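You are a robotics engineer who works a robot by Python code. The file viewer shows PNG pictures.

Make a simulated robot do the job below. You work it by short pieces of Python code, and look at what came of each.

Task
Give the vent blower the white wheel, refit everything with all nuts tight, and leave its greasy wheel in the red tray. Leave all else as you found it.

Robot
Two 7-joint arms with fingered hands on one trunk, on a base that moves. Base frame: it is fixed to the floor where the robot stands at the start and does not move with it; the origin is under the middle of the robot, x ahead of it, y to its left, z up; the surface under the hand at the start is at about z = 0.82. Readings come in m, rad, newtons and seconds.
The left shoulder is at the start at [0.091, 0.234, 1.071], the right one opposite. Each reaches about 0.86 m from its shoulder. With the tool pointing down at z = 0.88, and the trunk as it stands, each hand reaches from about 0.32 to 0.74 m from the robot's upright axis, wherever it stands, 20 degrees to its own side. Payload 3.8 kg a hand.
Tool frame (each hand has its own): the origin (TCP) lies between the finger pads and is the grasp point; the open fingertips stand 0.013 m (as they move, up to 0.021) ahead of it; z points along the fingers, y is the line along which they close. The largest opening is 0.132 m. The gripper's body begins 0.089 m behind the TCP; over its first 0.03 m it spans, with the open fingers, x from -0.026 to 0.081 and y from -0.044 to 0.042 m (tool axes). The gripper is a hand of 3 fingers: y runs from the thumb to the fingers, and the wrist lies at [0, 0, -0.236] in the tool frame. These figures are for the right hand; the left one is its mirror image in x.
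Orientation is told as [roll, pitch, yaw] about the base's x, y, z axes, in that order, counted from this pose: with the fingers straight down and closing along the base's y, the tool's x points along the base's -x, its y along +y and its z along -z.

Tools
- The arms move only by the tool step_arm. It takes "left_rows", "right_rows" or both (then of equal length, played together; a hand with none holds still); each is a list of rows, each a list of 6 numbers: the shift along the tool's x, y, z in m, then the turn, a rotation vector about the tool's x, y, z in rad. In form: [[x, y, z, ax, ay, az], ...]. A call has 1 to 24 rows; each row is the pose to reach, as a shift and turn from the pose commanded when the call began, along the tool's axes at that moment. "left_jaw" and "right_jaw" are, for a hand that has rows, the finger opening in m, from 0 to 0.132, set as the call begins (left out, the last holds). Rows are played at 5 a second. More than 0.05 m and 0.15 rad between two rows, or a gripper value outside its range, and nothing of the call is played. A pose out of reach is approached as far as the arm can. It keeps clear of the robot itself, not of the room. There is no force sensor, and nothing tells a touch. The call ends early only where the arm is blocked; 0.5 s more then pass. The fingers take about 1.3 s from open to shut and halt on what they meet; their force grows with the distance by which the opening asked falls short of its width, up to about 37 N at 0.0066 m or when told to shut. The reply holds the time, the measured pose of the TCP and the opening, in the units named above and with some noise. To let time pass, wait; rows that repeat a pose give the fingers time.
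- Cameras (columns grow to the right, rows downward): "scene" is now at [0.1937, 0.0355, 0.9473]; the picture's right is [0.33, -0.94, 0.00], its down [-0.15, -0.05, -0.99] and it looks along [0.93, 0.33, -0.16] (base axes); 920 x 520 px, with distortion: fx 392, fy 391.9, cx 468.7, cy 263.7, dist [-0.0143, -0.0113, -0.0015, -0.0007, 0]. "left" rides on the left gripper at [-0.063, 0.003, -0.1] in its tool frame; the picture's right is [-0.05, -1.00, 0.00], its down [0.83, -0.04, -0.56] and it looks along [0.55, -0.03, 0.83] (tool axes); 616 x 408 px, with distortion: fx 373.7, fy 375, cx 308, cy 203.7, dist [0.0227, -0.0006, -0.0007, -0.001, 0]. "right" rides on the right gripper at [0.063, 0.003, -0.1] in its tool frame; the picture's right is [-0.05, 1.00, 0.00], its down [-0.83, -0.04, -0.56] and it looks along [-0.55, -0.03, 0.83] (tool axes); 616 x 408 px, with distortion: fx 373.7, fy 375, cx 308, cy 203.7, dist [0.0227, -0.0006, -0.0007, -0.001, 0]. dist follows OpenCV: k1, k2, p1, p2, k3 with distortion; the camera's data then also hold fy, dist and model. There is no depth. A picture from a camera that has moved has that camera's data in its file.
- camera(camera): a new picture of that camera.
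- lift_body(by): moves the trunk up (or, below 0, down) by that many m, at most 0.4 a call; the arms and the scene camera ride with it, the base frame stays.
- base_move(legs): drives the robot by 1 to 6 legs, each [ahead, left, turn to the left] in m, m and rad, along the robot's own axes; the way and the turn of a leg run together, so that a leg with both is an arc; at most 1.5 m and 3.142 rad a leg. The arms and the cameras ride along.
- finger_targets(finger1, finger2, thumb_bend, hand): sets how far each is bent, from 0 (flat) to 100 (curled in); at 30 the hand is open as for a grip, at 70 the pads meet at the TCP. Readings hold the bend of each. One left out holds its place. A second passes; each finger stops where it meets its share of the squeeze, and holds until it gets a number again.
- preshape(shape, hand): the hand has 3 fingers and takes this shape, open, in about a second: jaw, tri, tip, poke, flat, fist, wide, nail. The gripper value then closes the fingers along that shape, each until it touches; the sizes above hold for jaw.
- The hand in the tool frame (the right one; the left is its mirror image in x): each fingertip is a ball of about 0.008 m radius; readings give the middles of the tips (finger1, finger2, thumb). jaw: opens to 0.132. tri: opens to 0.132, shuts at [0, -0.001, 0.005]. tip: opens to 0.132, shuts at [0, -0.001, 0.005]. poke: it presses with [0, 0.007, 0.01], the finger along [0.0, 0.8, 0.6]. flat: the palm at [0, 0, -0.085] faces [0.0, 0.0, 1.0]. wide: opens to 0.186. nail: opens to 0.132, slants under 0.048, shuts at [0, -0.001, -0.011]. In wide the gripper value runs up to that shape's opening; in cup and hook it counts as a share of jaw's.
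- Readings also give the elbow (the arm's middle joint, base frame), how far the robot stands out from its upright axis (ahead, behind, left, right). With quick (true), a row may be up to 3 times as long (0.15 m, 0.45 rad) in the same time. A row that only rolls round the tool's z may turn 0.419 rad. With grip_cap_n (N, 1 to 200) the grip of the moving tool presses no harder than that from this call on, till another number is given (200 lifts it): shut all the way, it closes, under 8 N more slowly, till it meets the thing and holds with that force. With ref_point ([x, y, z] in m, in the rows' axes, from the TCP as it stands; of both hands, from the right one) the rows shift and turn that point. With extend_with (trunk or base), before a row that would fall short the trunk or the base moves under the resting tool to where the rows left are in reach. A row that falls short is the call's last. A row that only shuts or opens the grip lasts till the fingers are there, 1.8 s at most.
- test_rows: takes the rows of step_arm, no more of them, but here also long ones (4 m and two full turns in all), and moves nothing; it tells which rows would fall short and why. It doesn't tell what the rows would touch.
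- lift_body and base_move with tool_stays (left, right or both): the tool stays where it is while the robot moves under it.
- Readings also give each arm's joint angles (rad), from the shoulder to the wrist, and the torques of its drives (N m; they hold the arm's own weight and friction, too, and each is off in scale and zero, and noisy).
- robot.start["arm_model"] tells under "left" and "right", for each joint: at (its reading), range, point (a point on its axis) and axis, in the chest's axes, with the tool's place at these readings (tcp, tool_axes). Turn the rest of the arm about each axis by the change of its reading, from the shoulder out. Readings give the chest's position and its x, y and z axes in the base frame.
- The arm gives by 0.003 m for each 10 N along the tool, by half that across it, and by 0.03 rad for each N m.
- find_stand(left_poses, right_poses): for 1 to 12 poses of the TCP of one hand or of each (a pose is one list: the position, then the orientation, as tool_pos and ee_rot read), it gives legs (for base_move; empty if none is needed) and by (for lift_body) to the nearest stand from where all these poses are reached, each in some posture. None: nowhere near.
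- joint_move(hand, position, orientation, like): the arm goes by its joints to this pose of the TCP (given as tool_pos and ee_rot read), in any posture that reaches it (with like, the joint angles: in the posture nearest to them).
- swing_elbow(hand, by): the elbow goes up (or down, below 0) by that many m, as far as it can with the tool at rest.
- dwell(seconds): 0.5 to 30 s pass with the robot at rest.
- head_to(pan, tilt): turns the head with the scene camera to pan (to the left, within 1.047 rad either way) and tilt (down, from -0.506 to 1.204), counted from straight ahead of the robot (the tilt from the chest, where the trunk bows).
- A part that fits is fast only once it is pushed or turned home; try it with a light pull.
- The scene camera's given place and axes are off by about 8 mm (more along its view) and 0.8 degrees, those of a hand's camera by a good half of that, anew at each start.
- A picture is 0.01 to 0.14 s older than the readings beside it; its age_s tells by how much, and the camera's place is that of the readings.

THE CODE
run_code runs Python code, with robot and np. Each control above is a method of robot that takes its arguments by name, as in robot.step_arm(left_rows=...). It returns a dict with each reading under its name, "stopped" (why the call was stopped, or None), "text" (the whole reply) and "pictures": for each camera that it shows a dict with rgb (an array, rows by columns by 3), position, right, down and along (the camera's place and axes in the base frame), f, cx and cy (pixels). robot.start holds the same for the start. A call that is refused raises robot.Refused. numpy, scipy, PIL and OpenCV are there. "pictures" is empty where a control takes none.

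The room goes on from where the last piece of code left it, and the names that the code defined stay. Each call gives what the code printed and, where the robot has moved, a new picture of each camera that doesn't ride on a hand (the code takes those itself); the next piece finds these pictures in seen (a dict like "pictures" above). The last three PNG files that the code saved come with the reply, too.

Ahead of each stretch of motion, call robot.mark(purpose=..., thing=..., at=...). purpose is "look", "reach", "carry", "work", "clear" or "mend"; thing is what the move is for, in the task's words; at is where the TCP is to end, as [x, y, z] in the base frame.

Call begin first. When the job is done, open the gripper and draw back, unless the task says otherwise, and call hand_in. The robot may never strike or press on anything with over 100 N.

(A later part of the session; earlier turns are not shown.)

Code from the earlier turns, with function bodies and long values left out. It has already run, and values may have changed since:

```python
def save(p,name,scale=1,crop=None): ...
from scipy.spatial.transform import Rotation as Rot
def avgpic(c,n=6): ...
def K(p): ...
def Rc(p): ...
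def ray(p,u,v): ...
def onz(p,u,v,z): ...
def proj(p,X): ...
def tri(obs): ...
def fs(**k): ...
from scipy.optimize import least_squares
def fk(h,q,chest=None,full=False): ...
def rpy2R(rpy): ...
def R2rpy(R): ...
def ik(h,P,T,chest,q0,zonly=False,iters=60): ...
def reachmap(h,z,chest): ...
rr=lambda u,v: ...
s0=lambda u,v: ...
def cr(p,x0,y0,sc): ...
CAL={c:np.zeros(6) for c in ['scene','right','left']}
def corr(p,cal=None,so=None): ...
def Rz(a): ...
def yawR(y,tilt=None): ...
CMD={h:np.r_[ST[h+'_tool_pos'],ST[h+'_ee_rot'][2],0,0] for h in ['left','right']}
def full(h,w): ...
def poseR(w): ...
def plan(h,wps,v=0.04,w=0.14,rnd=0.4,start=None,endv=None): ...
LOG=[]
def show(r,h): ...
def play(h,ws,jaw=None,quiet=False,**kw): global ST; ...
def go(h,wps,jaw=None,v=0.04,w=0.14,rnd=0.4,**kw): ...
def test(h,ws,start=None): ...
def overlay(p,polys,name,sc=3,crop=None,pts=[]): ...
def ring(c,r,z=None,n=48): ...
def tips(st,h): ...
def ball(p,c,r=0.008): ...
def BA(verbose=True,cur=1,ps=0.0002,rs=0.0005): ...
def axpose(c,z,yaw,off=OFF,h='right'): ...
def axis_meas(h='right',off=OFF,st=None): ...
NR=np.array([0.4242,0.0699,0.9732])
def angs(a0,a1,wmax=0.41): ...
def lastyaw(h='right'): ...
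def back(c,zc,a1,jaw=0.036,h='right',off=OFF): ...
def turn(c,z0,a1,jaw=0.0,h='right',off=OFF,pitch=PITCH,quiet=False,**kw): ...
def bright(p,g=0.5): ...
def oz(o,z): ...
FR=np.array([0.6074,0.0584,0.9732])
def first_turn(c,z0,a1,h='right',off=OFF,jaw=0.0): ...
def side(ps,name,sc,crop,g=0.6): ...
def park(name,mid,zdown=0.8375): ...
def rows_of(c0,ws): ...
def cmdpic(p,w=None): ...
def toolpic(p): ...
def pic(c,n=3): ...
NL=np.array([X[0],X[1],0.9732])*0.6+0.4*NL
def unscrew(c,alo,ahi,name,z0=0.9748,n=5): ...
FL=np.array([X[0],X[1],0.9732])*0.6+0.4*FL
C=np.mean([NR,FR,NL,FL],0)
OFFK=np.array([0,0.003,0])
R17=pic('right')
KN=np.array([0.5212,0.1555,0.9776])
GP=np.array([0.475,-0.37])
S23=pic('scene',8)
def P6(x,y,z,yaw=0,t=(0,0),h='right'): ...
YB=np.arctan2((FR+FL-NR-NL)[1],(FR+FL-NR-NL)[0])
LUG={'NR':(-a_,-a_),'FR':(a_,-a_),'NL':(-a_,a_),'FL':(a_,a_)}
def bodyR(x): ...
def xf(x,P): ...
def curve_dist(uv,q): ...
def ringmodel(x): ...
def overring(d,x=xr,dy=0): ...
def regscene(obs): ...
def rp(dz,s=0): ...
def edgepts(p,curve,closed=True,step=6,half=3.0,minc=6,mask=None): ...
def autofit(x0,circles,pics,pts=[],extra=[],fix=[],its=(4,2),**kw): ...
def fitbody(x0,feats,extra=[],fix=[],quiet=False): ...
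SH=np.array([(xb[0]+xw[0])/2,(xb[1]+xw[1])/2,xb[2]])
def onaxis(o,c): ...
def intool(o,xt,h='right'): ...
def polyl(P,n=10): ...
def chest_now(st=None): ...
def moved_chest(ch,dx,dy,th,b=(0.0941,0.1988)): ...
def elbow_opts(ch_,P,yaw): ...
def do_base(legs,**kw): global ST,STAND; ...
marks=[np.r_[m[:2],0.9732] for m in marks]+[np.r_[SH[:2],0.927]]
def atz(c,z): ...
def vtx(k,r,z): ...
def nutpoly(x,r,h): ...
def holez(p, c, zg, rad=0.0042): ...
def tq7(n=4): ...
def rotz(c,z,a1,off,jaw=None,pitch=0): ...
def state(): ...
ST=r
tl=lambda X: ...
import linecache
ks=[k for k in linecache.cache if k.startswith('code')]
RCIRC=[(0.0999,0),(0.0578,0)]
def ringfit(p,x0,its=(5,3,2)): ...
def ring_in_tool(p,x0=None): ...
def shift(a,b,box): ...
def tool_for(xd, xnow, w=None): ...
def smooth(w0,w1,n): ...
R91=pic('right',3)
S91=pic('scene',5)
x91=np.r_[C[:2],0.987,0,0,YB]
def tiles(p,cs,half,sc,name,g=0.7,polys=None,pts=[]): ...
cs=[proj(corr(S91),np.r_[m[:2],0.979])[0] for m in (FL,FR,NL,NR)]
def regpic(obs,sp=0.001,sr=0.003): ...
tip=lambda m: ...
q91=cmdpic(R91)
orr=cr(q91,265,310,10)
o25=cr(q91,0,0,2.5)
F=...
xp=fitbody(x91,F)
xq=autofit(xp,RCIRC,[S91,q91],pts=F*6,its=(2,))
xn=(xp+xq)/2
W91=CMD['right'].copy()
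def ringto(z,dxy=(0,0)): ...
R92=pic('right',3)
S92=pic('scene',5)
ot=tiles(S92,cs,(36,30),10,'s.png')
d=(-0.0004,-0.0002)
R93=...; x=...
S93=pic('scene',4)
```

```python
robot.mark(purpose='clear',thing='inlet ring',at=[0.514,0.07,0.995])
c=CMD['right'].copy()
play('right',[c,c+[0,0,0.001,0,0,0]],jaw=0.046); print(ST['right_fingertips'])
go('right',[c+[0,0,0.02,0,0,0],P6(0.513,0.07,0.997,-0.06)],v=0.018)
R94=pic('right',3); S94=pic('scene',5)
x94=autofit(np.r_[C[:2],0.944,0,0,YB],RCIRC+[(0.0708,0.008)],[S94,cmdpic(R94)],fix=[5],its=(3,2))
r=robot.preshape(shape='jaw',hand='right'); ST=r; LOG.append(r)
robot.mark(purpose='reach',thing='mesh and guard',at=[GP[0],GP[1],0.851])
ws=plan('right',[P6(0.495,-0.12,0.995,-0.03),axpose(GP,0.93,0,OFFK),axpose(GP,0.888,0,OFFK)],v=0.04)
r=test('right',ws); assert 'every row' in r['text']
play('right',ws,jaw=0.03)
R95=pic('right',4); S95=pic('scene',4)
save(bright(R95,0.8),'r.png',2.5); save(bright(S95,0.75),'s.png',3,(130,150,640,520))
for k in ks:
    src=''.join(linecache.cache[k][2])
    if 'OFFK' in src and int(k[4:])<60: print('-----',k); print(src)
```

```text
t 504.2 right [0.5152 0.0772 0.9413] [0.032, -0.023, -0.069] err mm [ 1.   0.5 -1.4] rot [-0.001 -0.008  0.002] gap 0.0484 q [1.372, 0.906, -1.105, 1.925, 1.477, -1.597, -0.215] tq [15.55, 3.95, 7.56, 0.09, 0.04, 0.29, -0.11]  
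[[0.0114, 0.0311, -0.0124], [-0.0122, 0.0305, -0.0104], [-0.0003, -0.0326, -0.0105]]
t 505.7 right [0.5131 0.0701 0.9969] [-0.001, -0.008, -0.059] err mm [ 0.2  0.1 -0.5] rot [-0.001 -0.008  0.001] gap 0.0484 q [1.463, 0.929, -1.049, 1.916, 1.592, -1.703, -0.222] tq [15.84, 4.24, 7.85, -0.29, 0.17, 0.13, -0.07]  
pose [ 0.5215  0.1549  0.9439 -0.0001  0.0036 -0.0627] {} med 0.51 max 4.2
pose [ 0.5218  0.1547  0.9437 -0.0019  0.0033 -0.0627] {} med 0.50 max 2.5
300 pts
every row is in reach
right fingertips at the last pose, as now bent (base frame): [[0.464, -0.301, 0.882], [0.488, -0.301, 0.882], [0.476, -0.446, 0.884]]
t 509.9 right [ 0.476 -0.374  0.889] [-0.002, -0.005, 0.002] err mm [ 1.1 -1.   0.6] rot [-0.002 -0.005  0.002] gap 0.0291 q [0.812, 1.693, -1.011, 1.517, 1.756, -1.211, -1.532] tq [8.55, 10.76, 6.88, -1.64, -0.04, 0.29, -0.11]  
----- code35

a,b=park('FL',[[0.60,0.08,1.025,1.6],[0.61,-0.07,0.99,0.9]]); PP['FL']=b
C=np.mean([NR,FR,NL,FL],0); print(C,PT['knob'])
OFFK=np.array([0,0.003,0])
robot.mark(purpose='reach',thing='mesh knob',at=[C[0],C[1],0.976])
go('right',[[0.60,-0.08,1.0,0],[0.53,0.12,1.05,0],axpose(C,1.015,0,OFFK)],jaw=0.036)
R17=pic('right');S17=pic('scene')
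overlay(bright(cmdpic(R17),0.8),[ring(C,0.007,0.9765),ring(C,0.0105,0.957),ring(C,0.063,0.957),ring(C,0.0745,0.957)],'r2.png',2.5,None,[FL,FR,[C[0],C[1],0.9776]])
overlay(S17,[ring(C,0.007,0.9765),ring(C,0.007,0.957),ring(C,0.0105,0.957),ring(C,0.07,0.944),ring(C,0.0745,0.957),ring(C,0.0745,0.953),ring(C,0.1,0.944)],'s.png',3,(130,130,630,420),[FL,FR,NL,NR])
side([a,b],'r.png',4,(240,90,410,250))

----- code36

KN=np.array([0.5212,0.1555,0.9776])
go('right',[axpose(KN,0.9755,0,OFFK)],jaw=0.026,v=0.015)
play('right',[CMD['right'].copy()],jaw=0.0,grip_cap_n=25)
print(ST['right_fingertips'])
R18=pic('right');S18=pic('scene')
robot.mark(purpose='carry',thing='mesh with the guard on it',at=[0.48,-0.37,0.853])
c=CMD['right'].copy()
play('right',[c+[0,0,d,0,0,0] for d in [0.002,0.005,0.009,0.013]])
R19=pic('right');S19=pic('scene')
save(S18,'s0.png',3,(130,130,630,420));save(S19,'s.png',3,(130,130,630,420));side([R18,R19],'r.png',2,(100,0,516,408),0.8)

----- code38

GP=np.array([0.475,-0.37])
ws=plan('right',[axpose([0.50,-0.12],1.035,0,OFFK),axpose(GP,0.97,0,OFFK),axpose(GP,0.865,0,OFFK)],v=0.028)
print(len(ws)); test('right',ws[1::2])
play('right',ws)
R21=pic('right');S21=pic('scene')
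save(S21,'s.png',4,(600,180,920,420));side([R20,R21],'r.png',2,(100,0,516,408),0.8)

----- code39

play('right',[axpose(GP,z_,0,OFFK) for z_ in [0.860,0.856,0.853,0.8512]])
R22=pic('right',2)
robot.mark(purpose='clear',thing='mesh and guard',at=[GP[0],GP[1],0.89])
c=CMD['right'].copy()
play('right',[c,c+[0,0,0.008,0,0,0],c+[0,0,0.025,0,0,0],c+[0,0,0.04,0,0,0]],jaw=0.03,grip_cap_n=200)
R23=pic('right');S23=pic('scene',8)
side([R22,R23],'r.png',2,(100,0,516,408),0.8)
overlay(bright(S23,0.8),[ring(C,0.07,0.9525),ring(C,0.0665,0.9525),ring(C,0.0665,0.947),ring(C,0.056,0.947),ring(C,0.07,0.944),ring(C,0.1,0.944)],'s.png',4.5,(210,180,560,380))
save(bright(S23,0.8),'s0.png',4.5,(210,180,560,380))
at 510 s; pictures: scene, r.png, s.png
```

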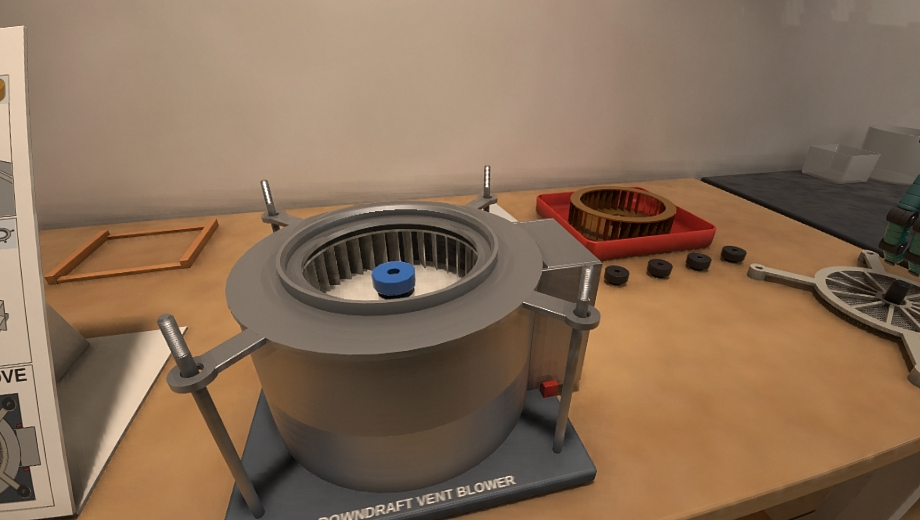

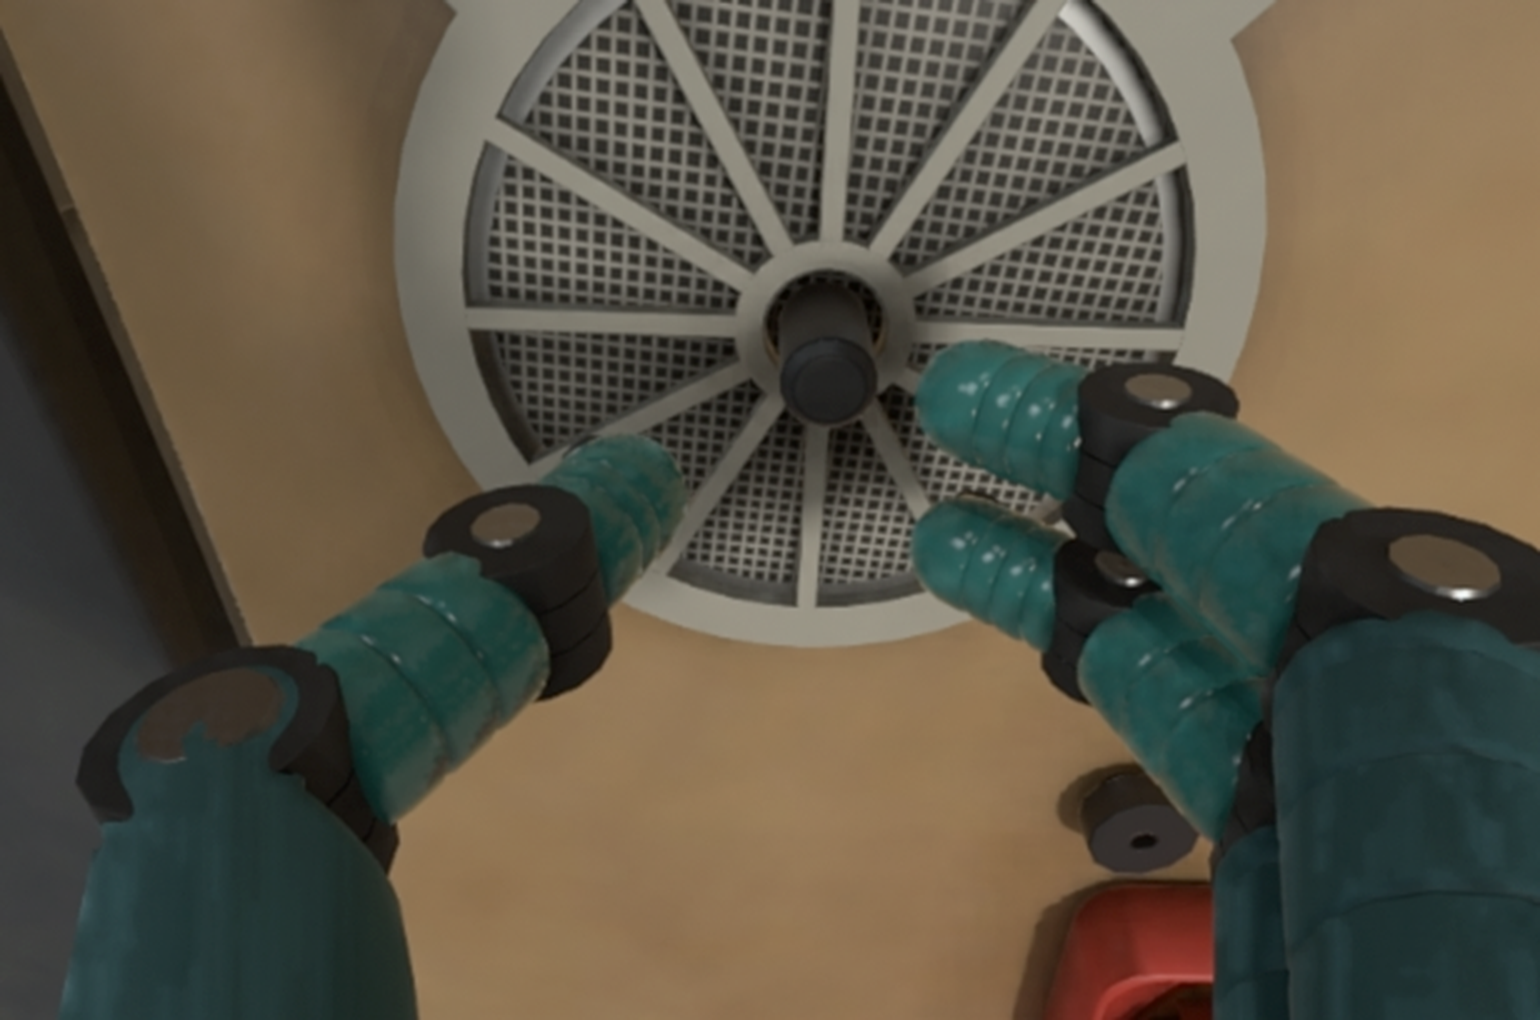

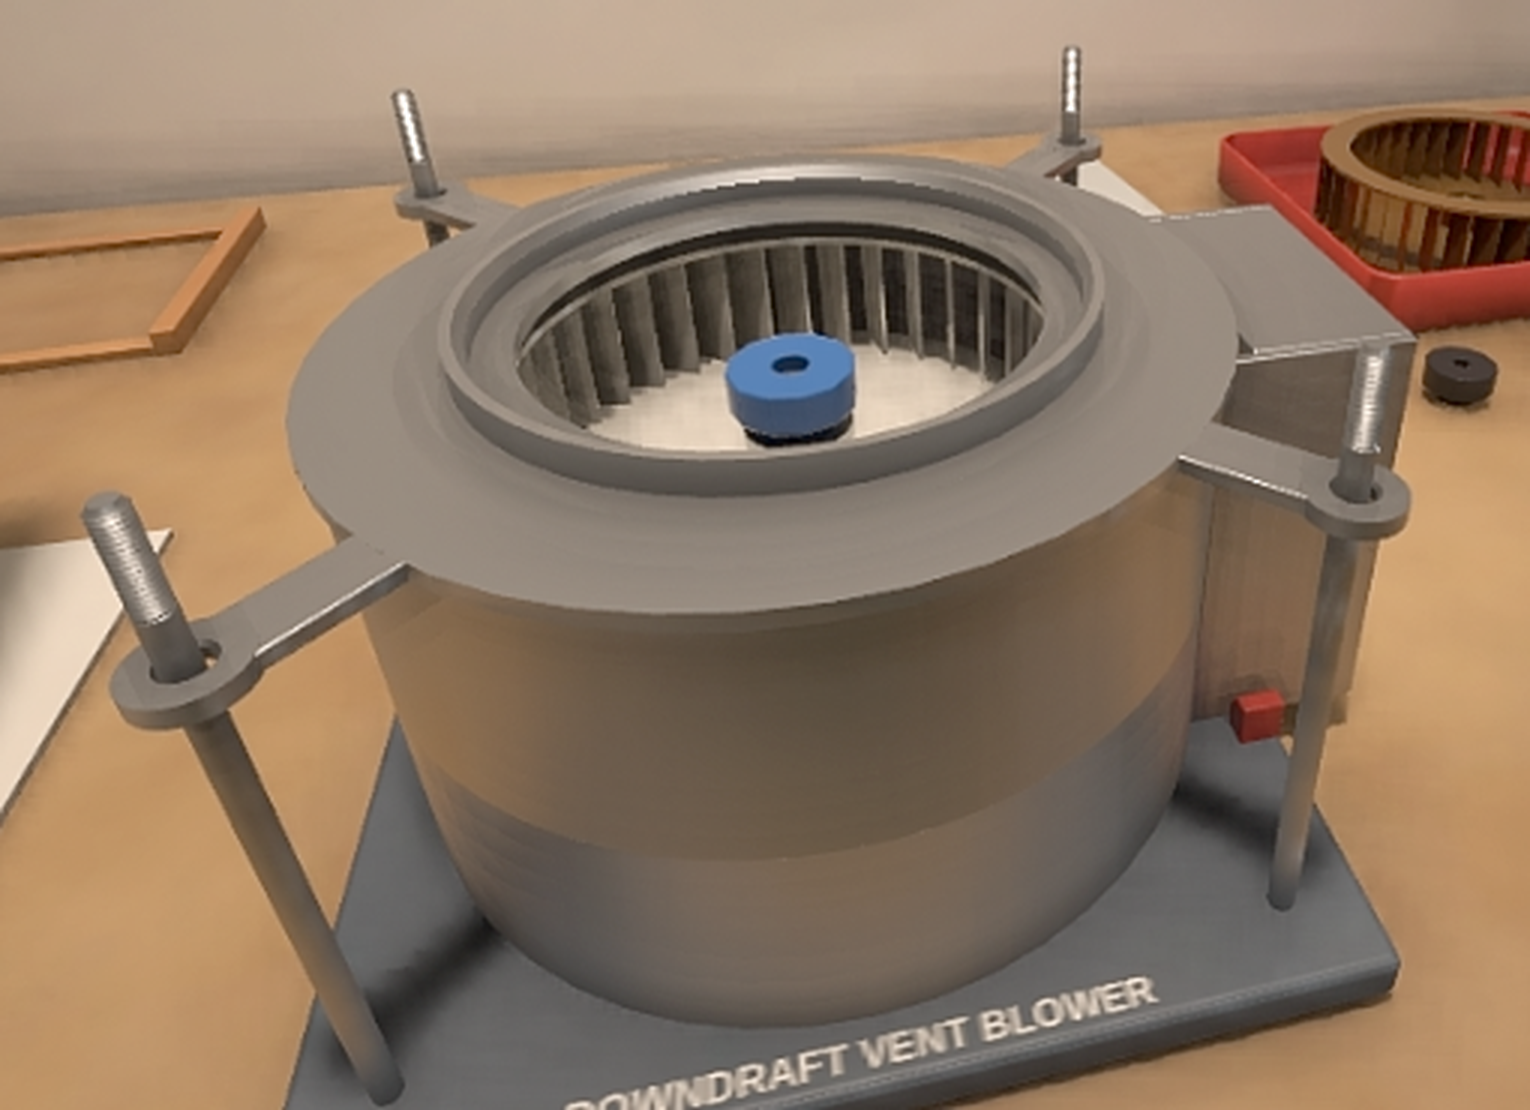

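```python
GC=[(0.0745,0),(0.063,0)]
xg=autofit(np.r_[GP,0.8335,0,0,YB],GC+[(0.0105,0)],[cmdpic(R95)],fix=[3,4,5],its=(6,3,2))
xg17=autofit(np.r_[C[:2],0.957,0,0,YB],GC+[(0.0105,0)],[cmdpic(R17)],fix=[3,4,5],its=(6,3,2))
xk=autofit(np.r_[0.475,-0.368,0.852,0,0,0],[(0.0072,0)],[cmdpic(R95)],fix=[2,3,4,5],its=(3,2),step=3,minc=3)
overlay(cmdpic(bright(R95,0.55)),[ring(xg,0.0105),ring(xk,0.0072),ring(xk,0.0078,0.828)],'r.png',10,(280,85,385,180))
overlay(cmdpic(bright(R17,0.55)),[ring(xg17,0.0105),ring(KN,0.0072)],'w.png',10,(275,85,380,190))
save(bright(S23,0.7),'s.png',4.5,(210,180,560,380))
```

```text
pose [ 0.4743 -0.3678  0.8307 -0.      0.     -0.0627] {} med 0.37 max 12.8
pose [ 0.4744 -0.3677  0.8307 -0.      0.     -0.0627] {} med 0.31 max 3.3
pose [ 0.4744 -0.3677  0.8307 -0.      0.     -0.0627] {} med 0.30 max 2.3
148 pts
pose [ 0.5219  0.1559  0.9568 -0.     -0.     -0.0627] {} med 0.40 max 5.8
pose [ 0.5219  0.1559  0.9568 -0.     -0.     -0.0627] {} med 0.38 max 3.1
pose [ 0.5219  0.1559  0.9568 -0.     -0.     -0.0627] {} med 0.36 max 2.1
143 pts
pose [ 0.4749 -0.3677  0.852  -0.     -0.     -0.    ] {} med 0.53 max 3.2
pose [ 0.4748 -0.3675  0.852  -0.     -0.     -0.    ] {} med 0.30 max 2.6
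29 pts
at 510 s; pictures: r.png, w.png, s.png
```

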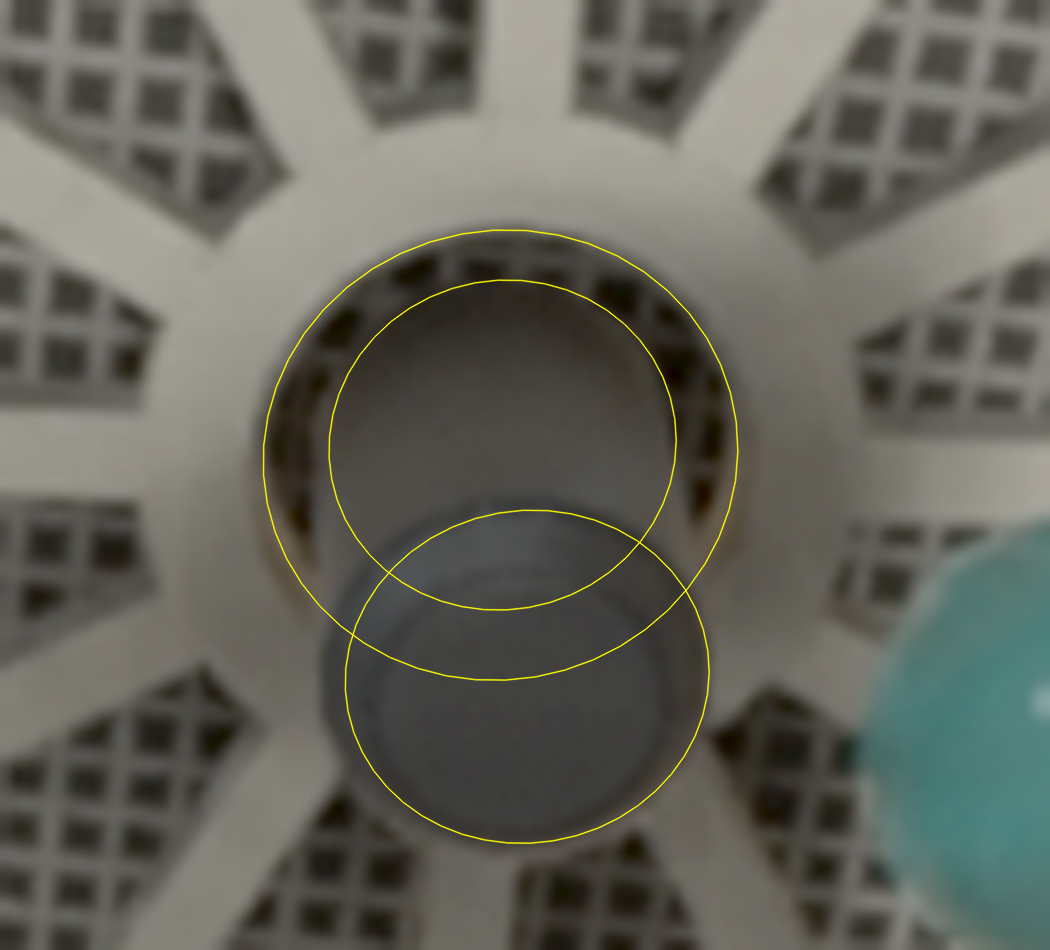

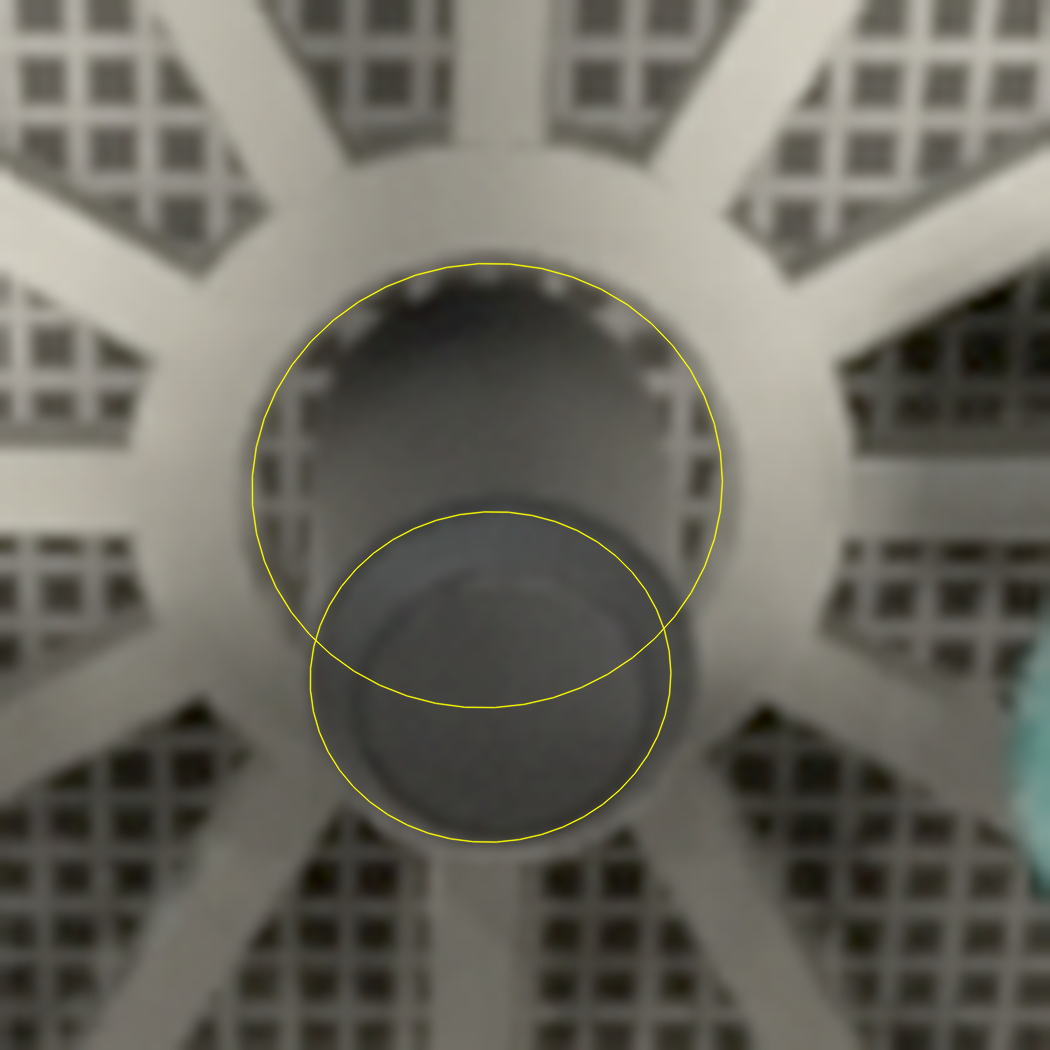

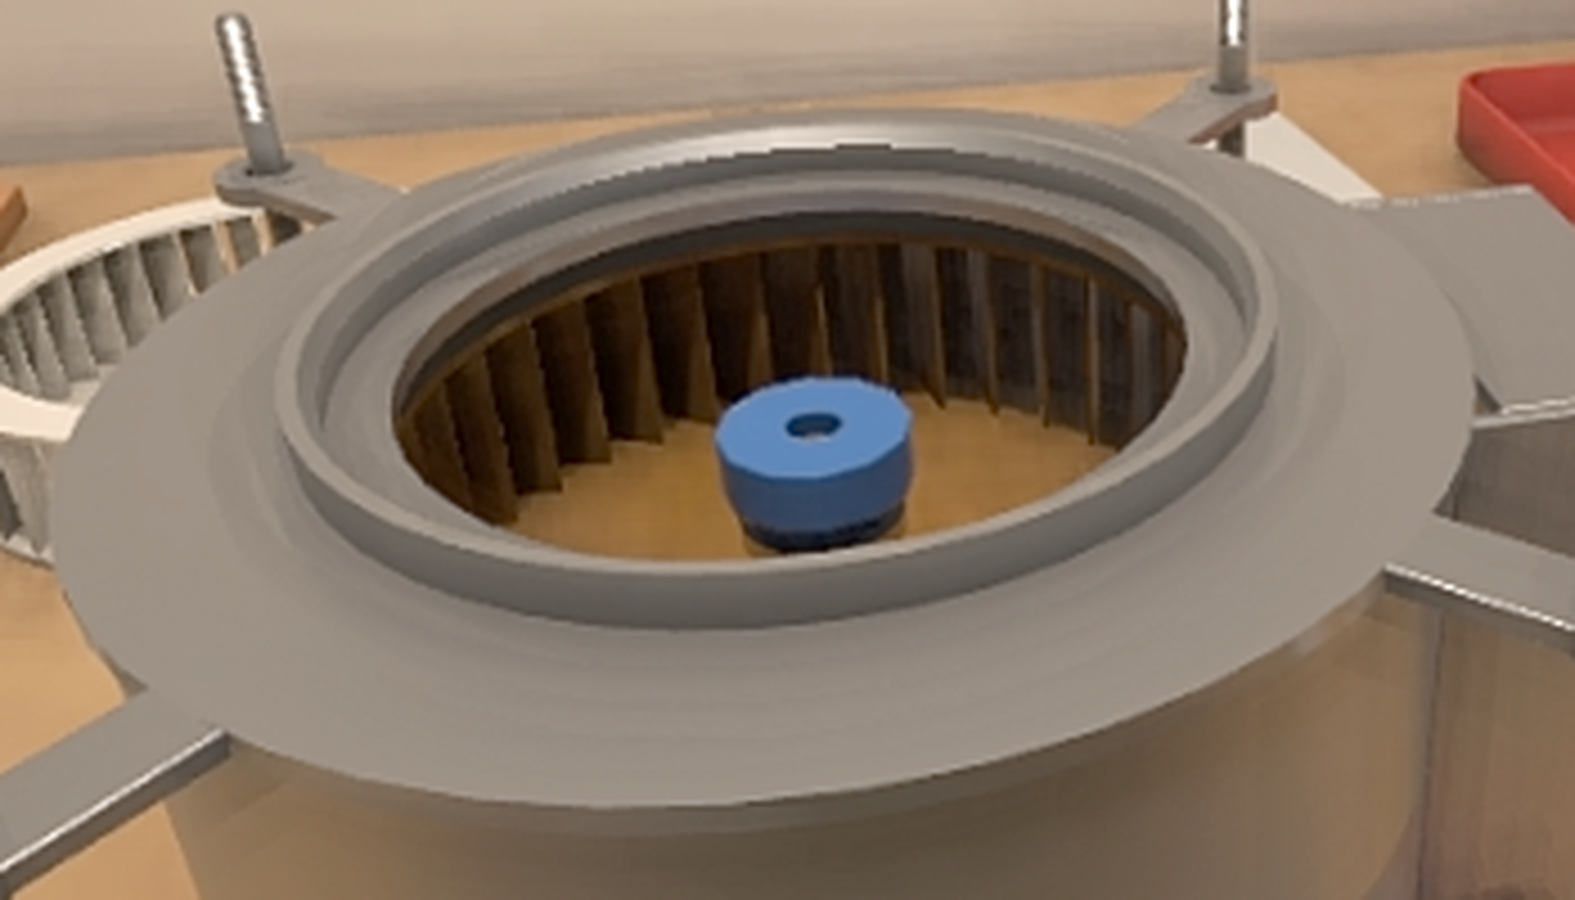

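```python
KP=np.array([0.4746,-0.3678])
go('right',[axpose(KP,0.8492,0,OFFK)],jaw=0.026,v=0.015)
c=CMD['right'].copy()
play('right',[c],jaw=0.0,grip_cap_n=25); print(ST['right_fingertips'])
robot.mark(purpose='carry',thing='mesh with the guard on it',at=[C[0],C[1],0.9755])
play('right',[c+[0,0,d,0,0,0] for d in (0.0,0.002,0.006,0.012,0.018)]); print(ST['right_fingertips'])
R96=pic('right',3); S96=pic('scene',3)
xg96=autofit(xg+[0,0,0.016,0,0,0],GC+[(0.0105,0)],[cmdpic(R96)],fix=[5],its=(8,4,2))
save(bright(R96,0.8),'r.png',2); save(bright(S96,0.7),'s.png',5,(700,180,920,400))
```

```text
t 510.9 right [ 0.4753 -0.3713  0.8499] [-0.002, -0.005, 0.002] err mm [ 0.8 -0.5  0.3] rot [-0.002 -0.005  0.002] gap 0.0256 q [0.824, 1.634, -1.112, 1.485, 1.731, -1.127, -1.525] tq [9.07, 11.4, 6.86, -1.2, 0.02, 0.27, -0.01]  
t 512.2 right [ 0.4753 -0.3712  0.8498] [-0.002, -0.005, 0.002] err mm [ 0.8 -0.4  0.2] rot [-0.002 -0.005  0.002] gap 0.0074 q [0.822, 1.634, -1.112, 1.487, 1.731, -1.127, -1.525] tq [9.3, 10.86, 6.92, -1.45, 0.1, 0.29, -0.11]  
[[0.0121, 0.0093, 0.0041], [-0.0119, 0.0107, 0.0036], [0.001, -0.0109, 0.0028]]
t 513.7 right [ 0.4755 -0.3691  0.8676] [-0.002, -0.005, 0.001] err mm [1.  1.7 0. ] rot [-0.002 -0.005  0.001] gap 0.0069 q [0.838, 1.662, -1.094, 1.508, 1.744, -1.159, -1.522] tq [9.8, 11.54, 7.3, -1.72, 0.15, 0.17, -0.16]  
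[[0.0121, 0.0093, 0.0041], [-0.0124, 0.0099, 0.0054], [-0.0003, -0.0099, 0.0028]]
pose [ 0.4744 -0.3674  0.8481 -0.0439  0.003  -0.0627] {} med 0.53 max 13.8
pose [ 0.4745 -0.3674  0.8482 -0.0429  0.0041 -0.0627] {} med 0.47 max 4.4
pose [ 0.4745 -0.3674  0.8482 -0.0423  0.0042 -0.0627] {} med 0.42 max 2.3
163 pts
at 514 s; pictures: scene, r.png, s.png
```

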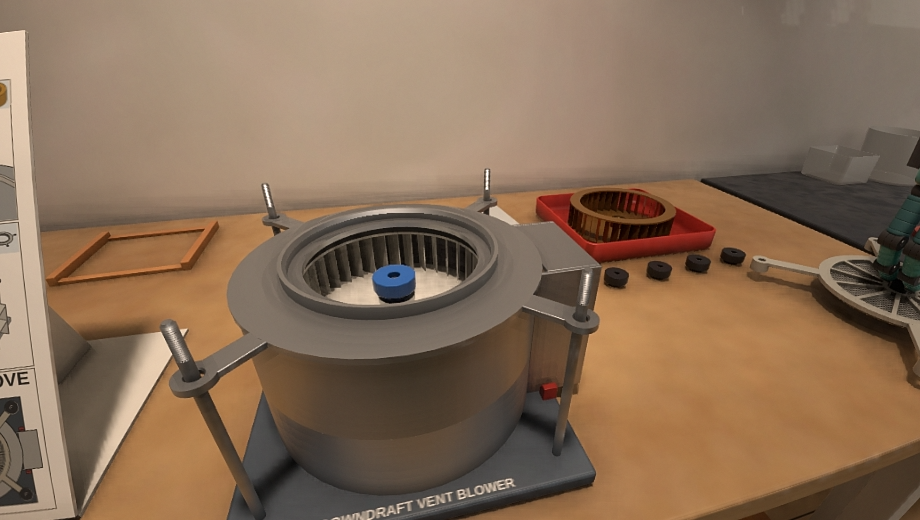

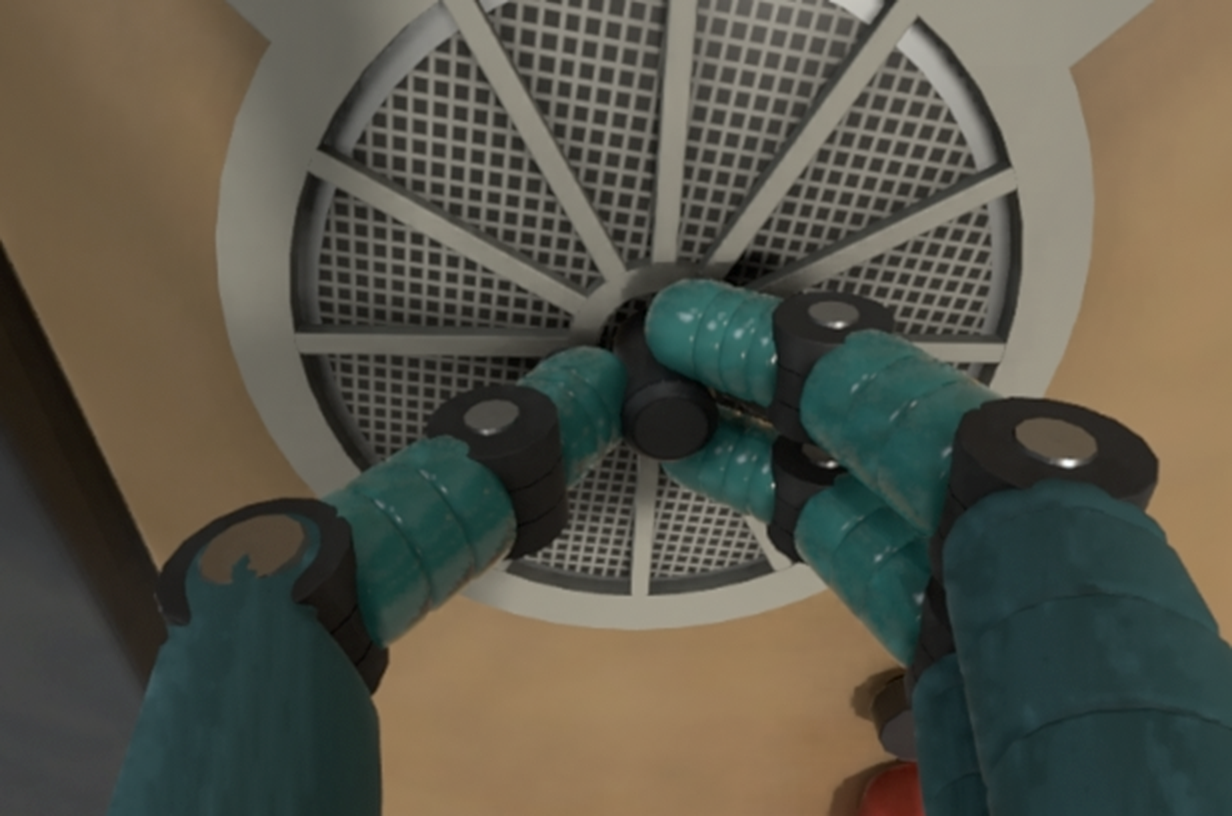

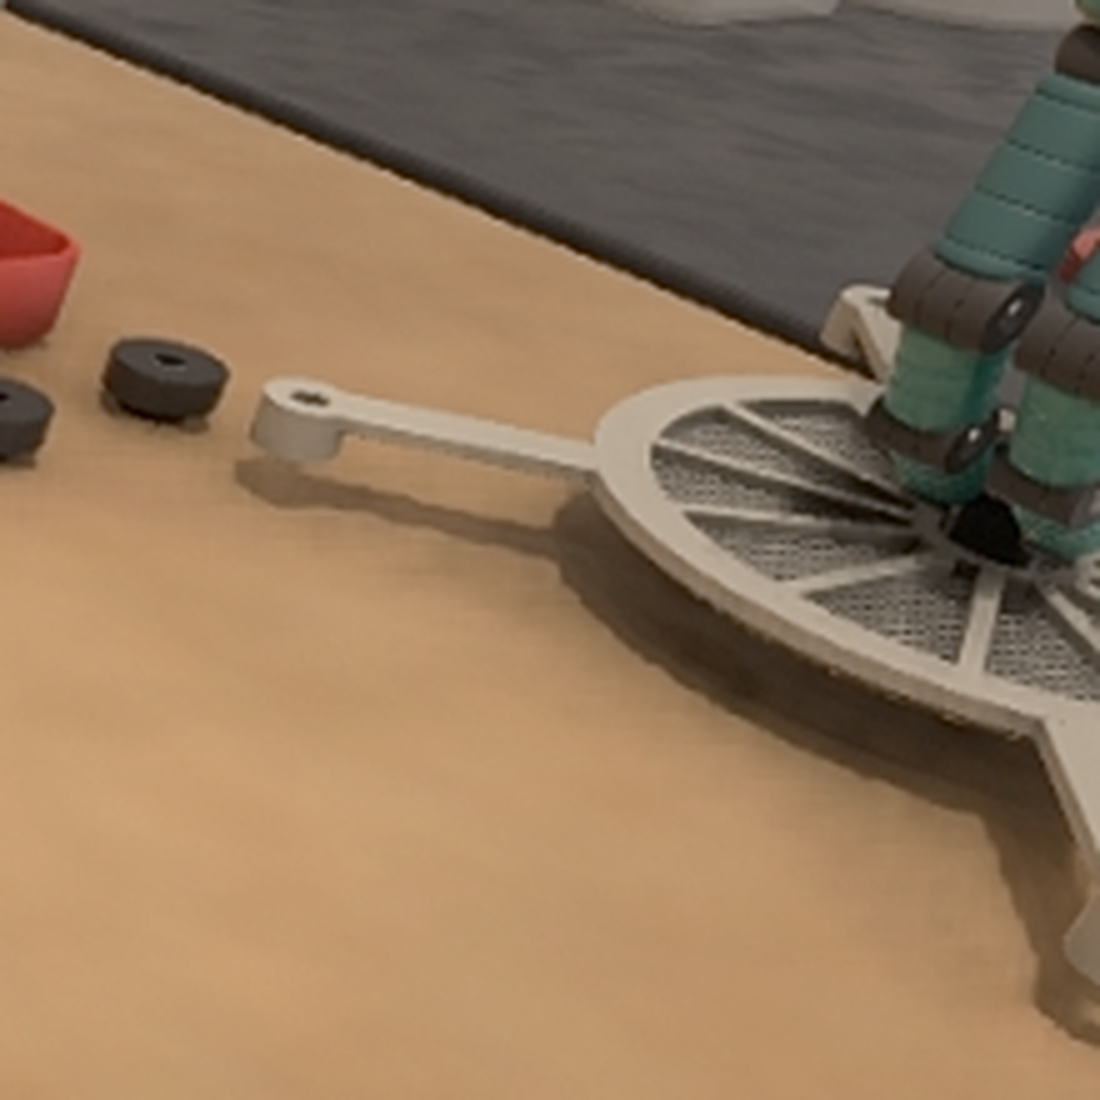

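```python
s96=cr(S96,700,180,5)
print(oz(s96(310,398),xf(xg96,[*LUG['FL'],0])[0][2]),xf(xg96,[*LUG['FL'],0]))
W96=CMD['right'].copy()
def guardto(xy,z,yaw=YB): return tool_for(np.r_[xy[:2],z,0,0,yaw],xg96,W96)
ws=plan('right',[guardto(KP,0.95),guardto((0.495,-0.16),1.003),guardto(C,1.003),guardto(C,0.998)],v=0.026)
r=test('right',ws); assert 'every row' in r['text']
print([w[1:3].round(3) for w in ws[8:16]])
play('right',ws); print(ST['right_fingertips'])
R97=pic('right',3); S97=pic('scene',5)
xg97=autofit(np.r_[C[:2],0.998,0,0,YB],GC+[(0.0105,0)],[cmdpic(R97)],fix=[5],its=(8,4,2))
cs=[proj(corr(S97),np.r_[m[:2],0.985])[0] for m in (FL,FR,NL,NR)]
ot=tiles(S97,cs,(45,45),8,'s.png')
save(bright(R97,0.8),'r.png',2.5)
```

```text
[ 0.5738 -0.2851  0.8441] [[ 0.5717 -0.2818  0.8441]]
Traceback (most recent call last):
  File "code137", line 6, in <module>
    r=test('right',ws); assert 'every row' in r['text']
  File "code13", line 51, in test
    r=robot.test_rows(**{h+'_rows':rows_of(CMD[h],ws)}); print(r['text']); return r
Refused: the rows must be a list of 1 to 24 entries
at 514 s; pictures: none, as the robot has not moved
```

```python
xg96[5]=-0.083
ws=plan('right',[guardto(KP,0.95),guardto((0.495,-0.16),1.003),guardto(C,1.003),guardto(C,0.998)],v=0.028)
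print(len(ws),[w[1:3].round(3) for w in ws[8:16]])
r=test('right',ws[1::2]); assert 'every row' in r['text']
if len(ws)>24:
    ws=plan('right',[guardto(KP,0.93),guardto((0.495,-0.16),1.001),guardto(C,0.999)],v=0.029); print(len(ws),[w[1:3].round(3) for w in ws[8:16]])
for w in ws: assert w[1]<-0.125 or w[2]>1.012
play('right',ws); print(ST['right_fingertips'])
R97=pic('right',3); S97=pic('scene',5)
xg97=autofit(np.r_[C[:2],0.998,0,0,YB],GC+[(0.0105,0)],[cmdpic(R97)],fix=[5],its=(8,4,2))
cs=[proj(corr(S97),np.r_[m[:2],0.985])[0] for m in (FL,FR,NL,NR)]
ot=tiles(S97,cs,(45,45),8,'s.png')
save(bright(R97,0.8),'r.png',2.5)
```

```text
24 [array([-0.231,  1.005]), array([-0.204,  1.012]), array([-0.177,  1.017]), array([-0.15,  1.02]), array([-0.123,  1.022]), array([-0.095,  1.022]), array([-0.068,  1.022]), array([-0.04 ,  1.022])]
every row is in reach
right fingertips at the last pose, as now bent (base frame): [[0.509, 0.161, 1.013], [0.533, 0.163, 1.012], [0.521, 0.143, 1.013]]
t 518.9 right [0.5217 0.1526 1.0165] [0.043, -0.007, 0.019] err mm [ 0.7  1.  -0.8] rot [ 0.001 -0.003 -0.001] gap 0.0068 q [1.566, 0.724, -1.066, 1.763, 1.606, -1.698, -0.227] tq [16.49, 4.19, 7.83, 0.21, 0.07, 0.37, -0.16]  
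[[0.0121, 0.0093, 0.0041], [-0.0123, 0.0101, 0.0042], [-0.0006, -0.0101, 0.0028]]
pose [ 0.5211  0.1558  0.998  -0.0063  0.002  -0.0627] {} med 0.73 max 8.2
pose [ 0.5212  0.1558  0.998  -0.0059  0.003  -0.0627] {} med 0.56 max 4.3
pose [ 0.5211  0.1558  0.998  -0.0074  0.0025 -0.0627] {} med 0.51 max 2.4
168 pts
at 519 s; pictures: scene, s.png, r.png
```

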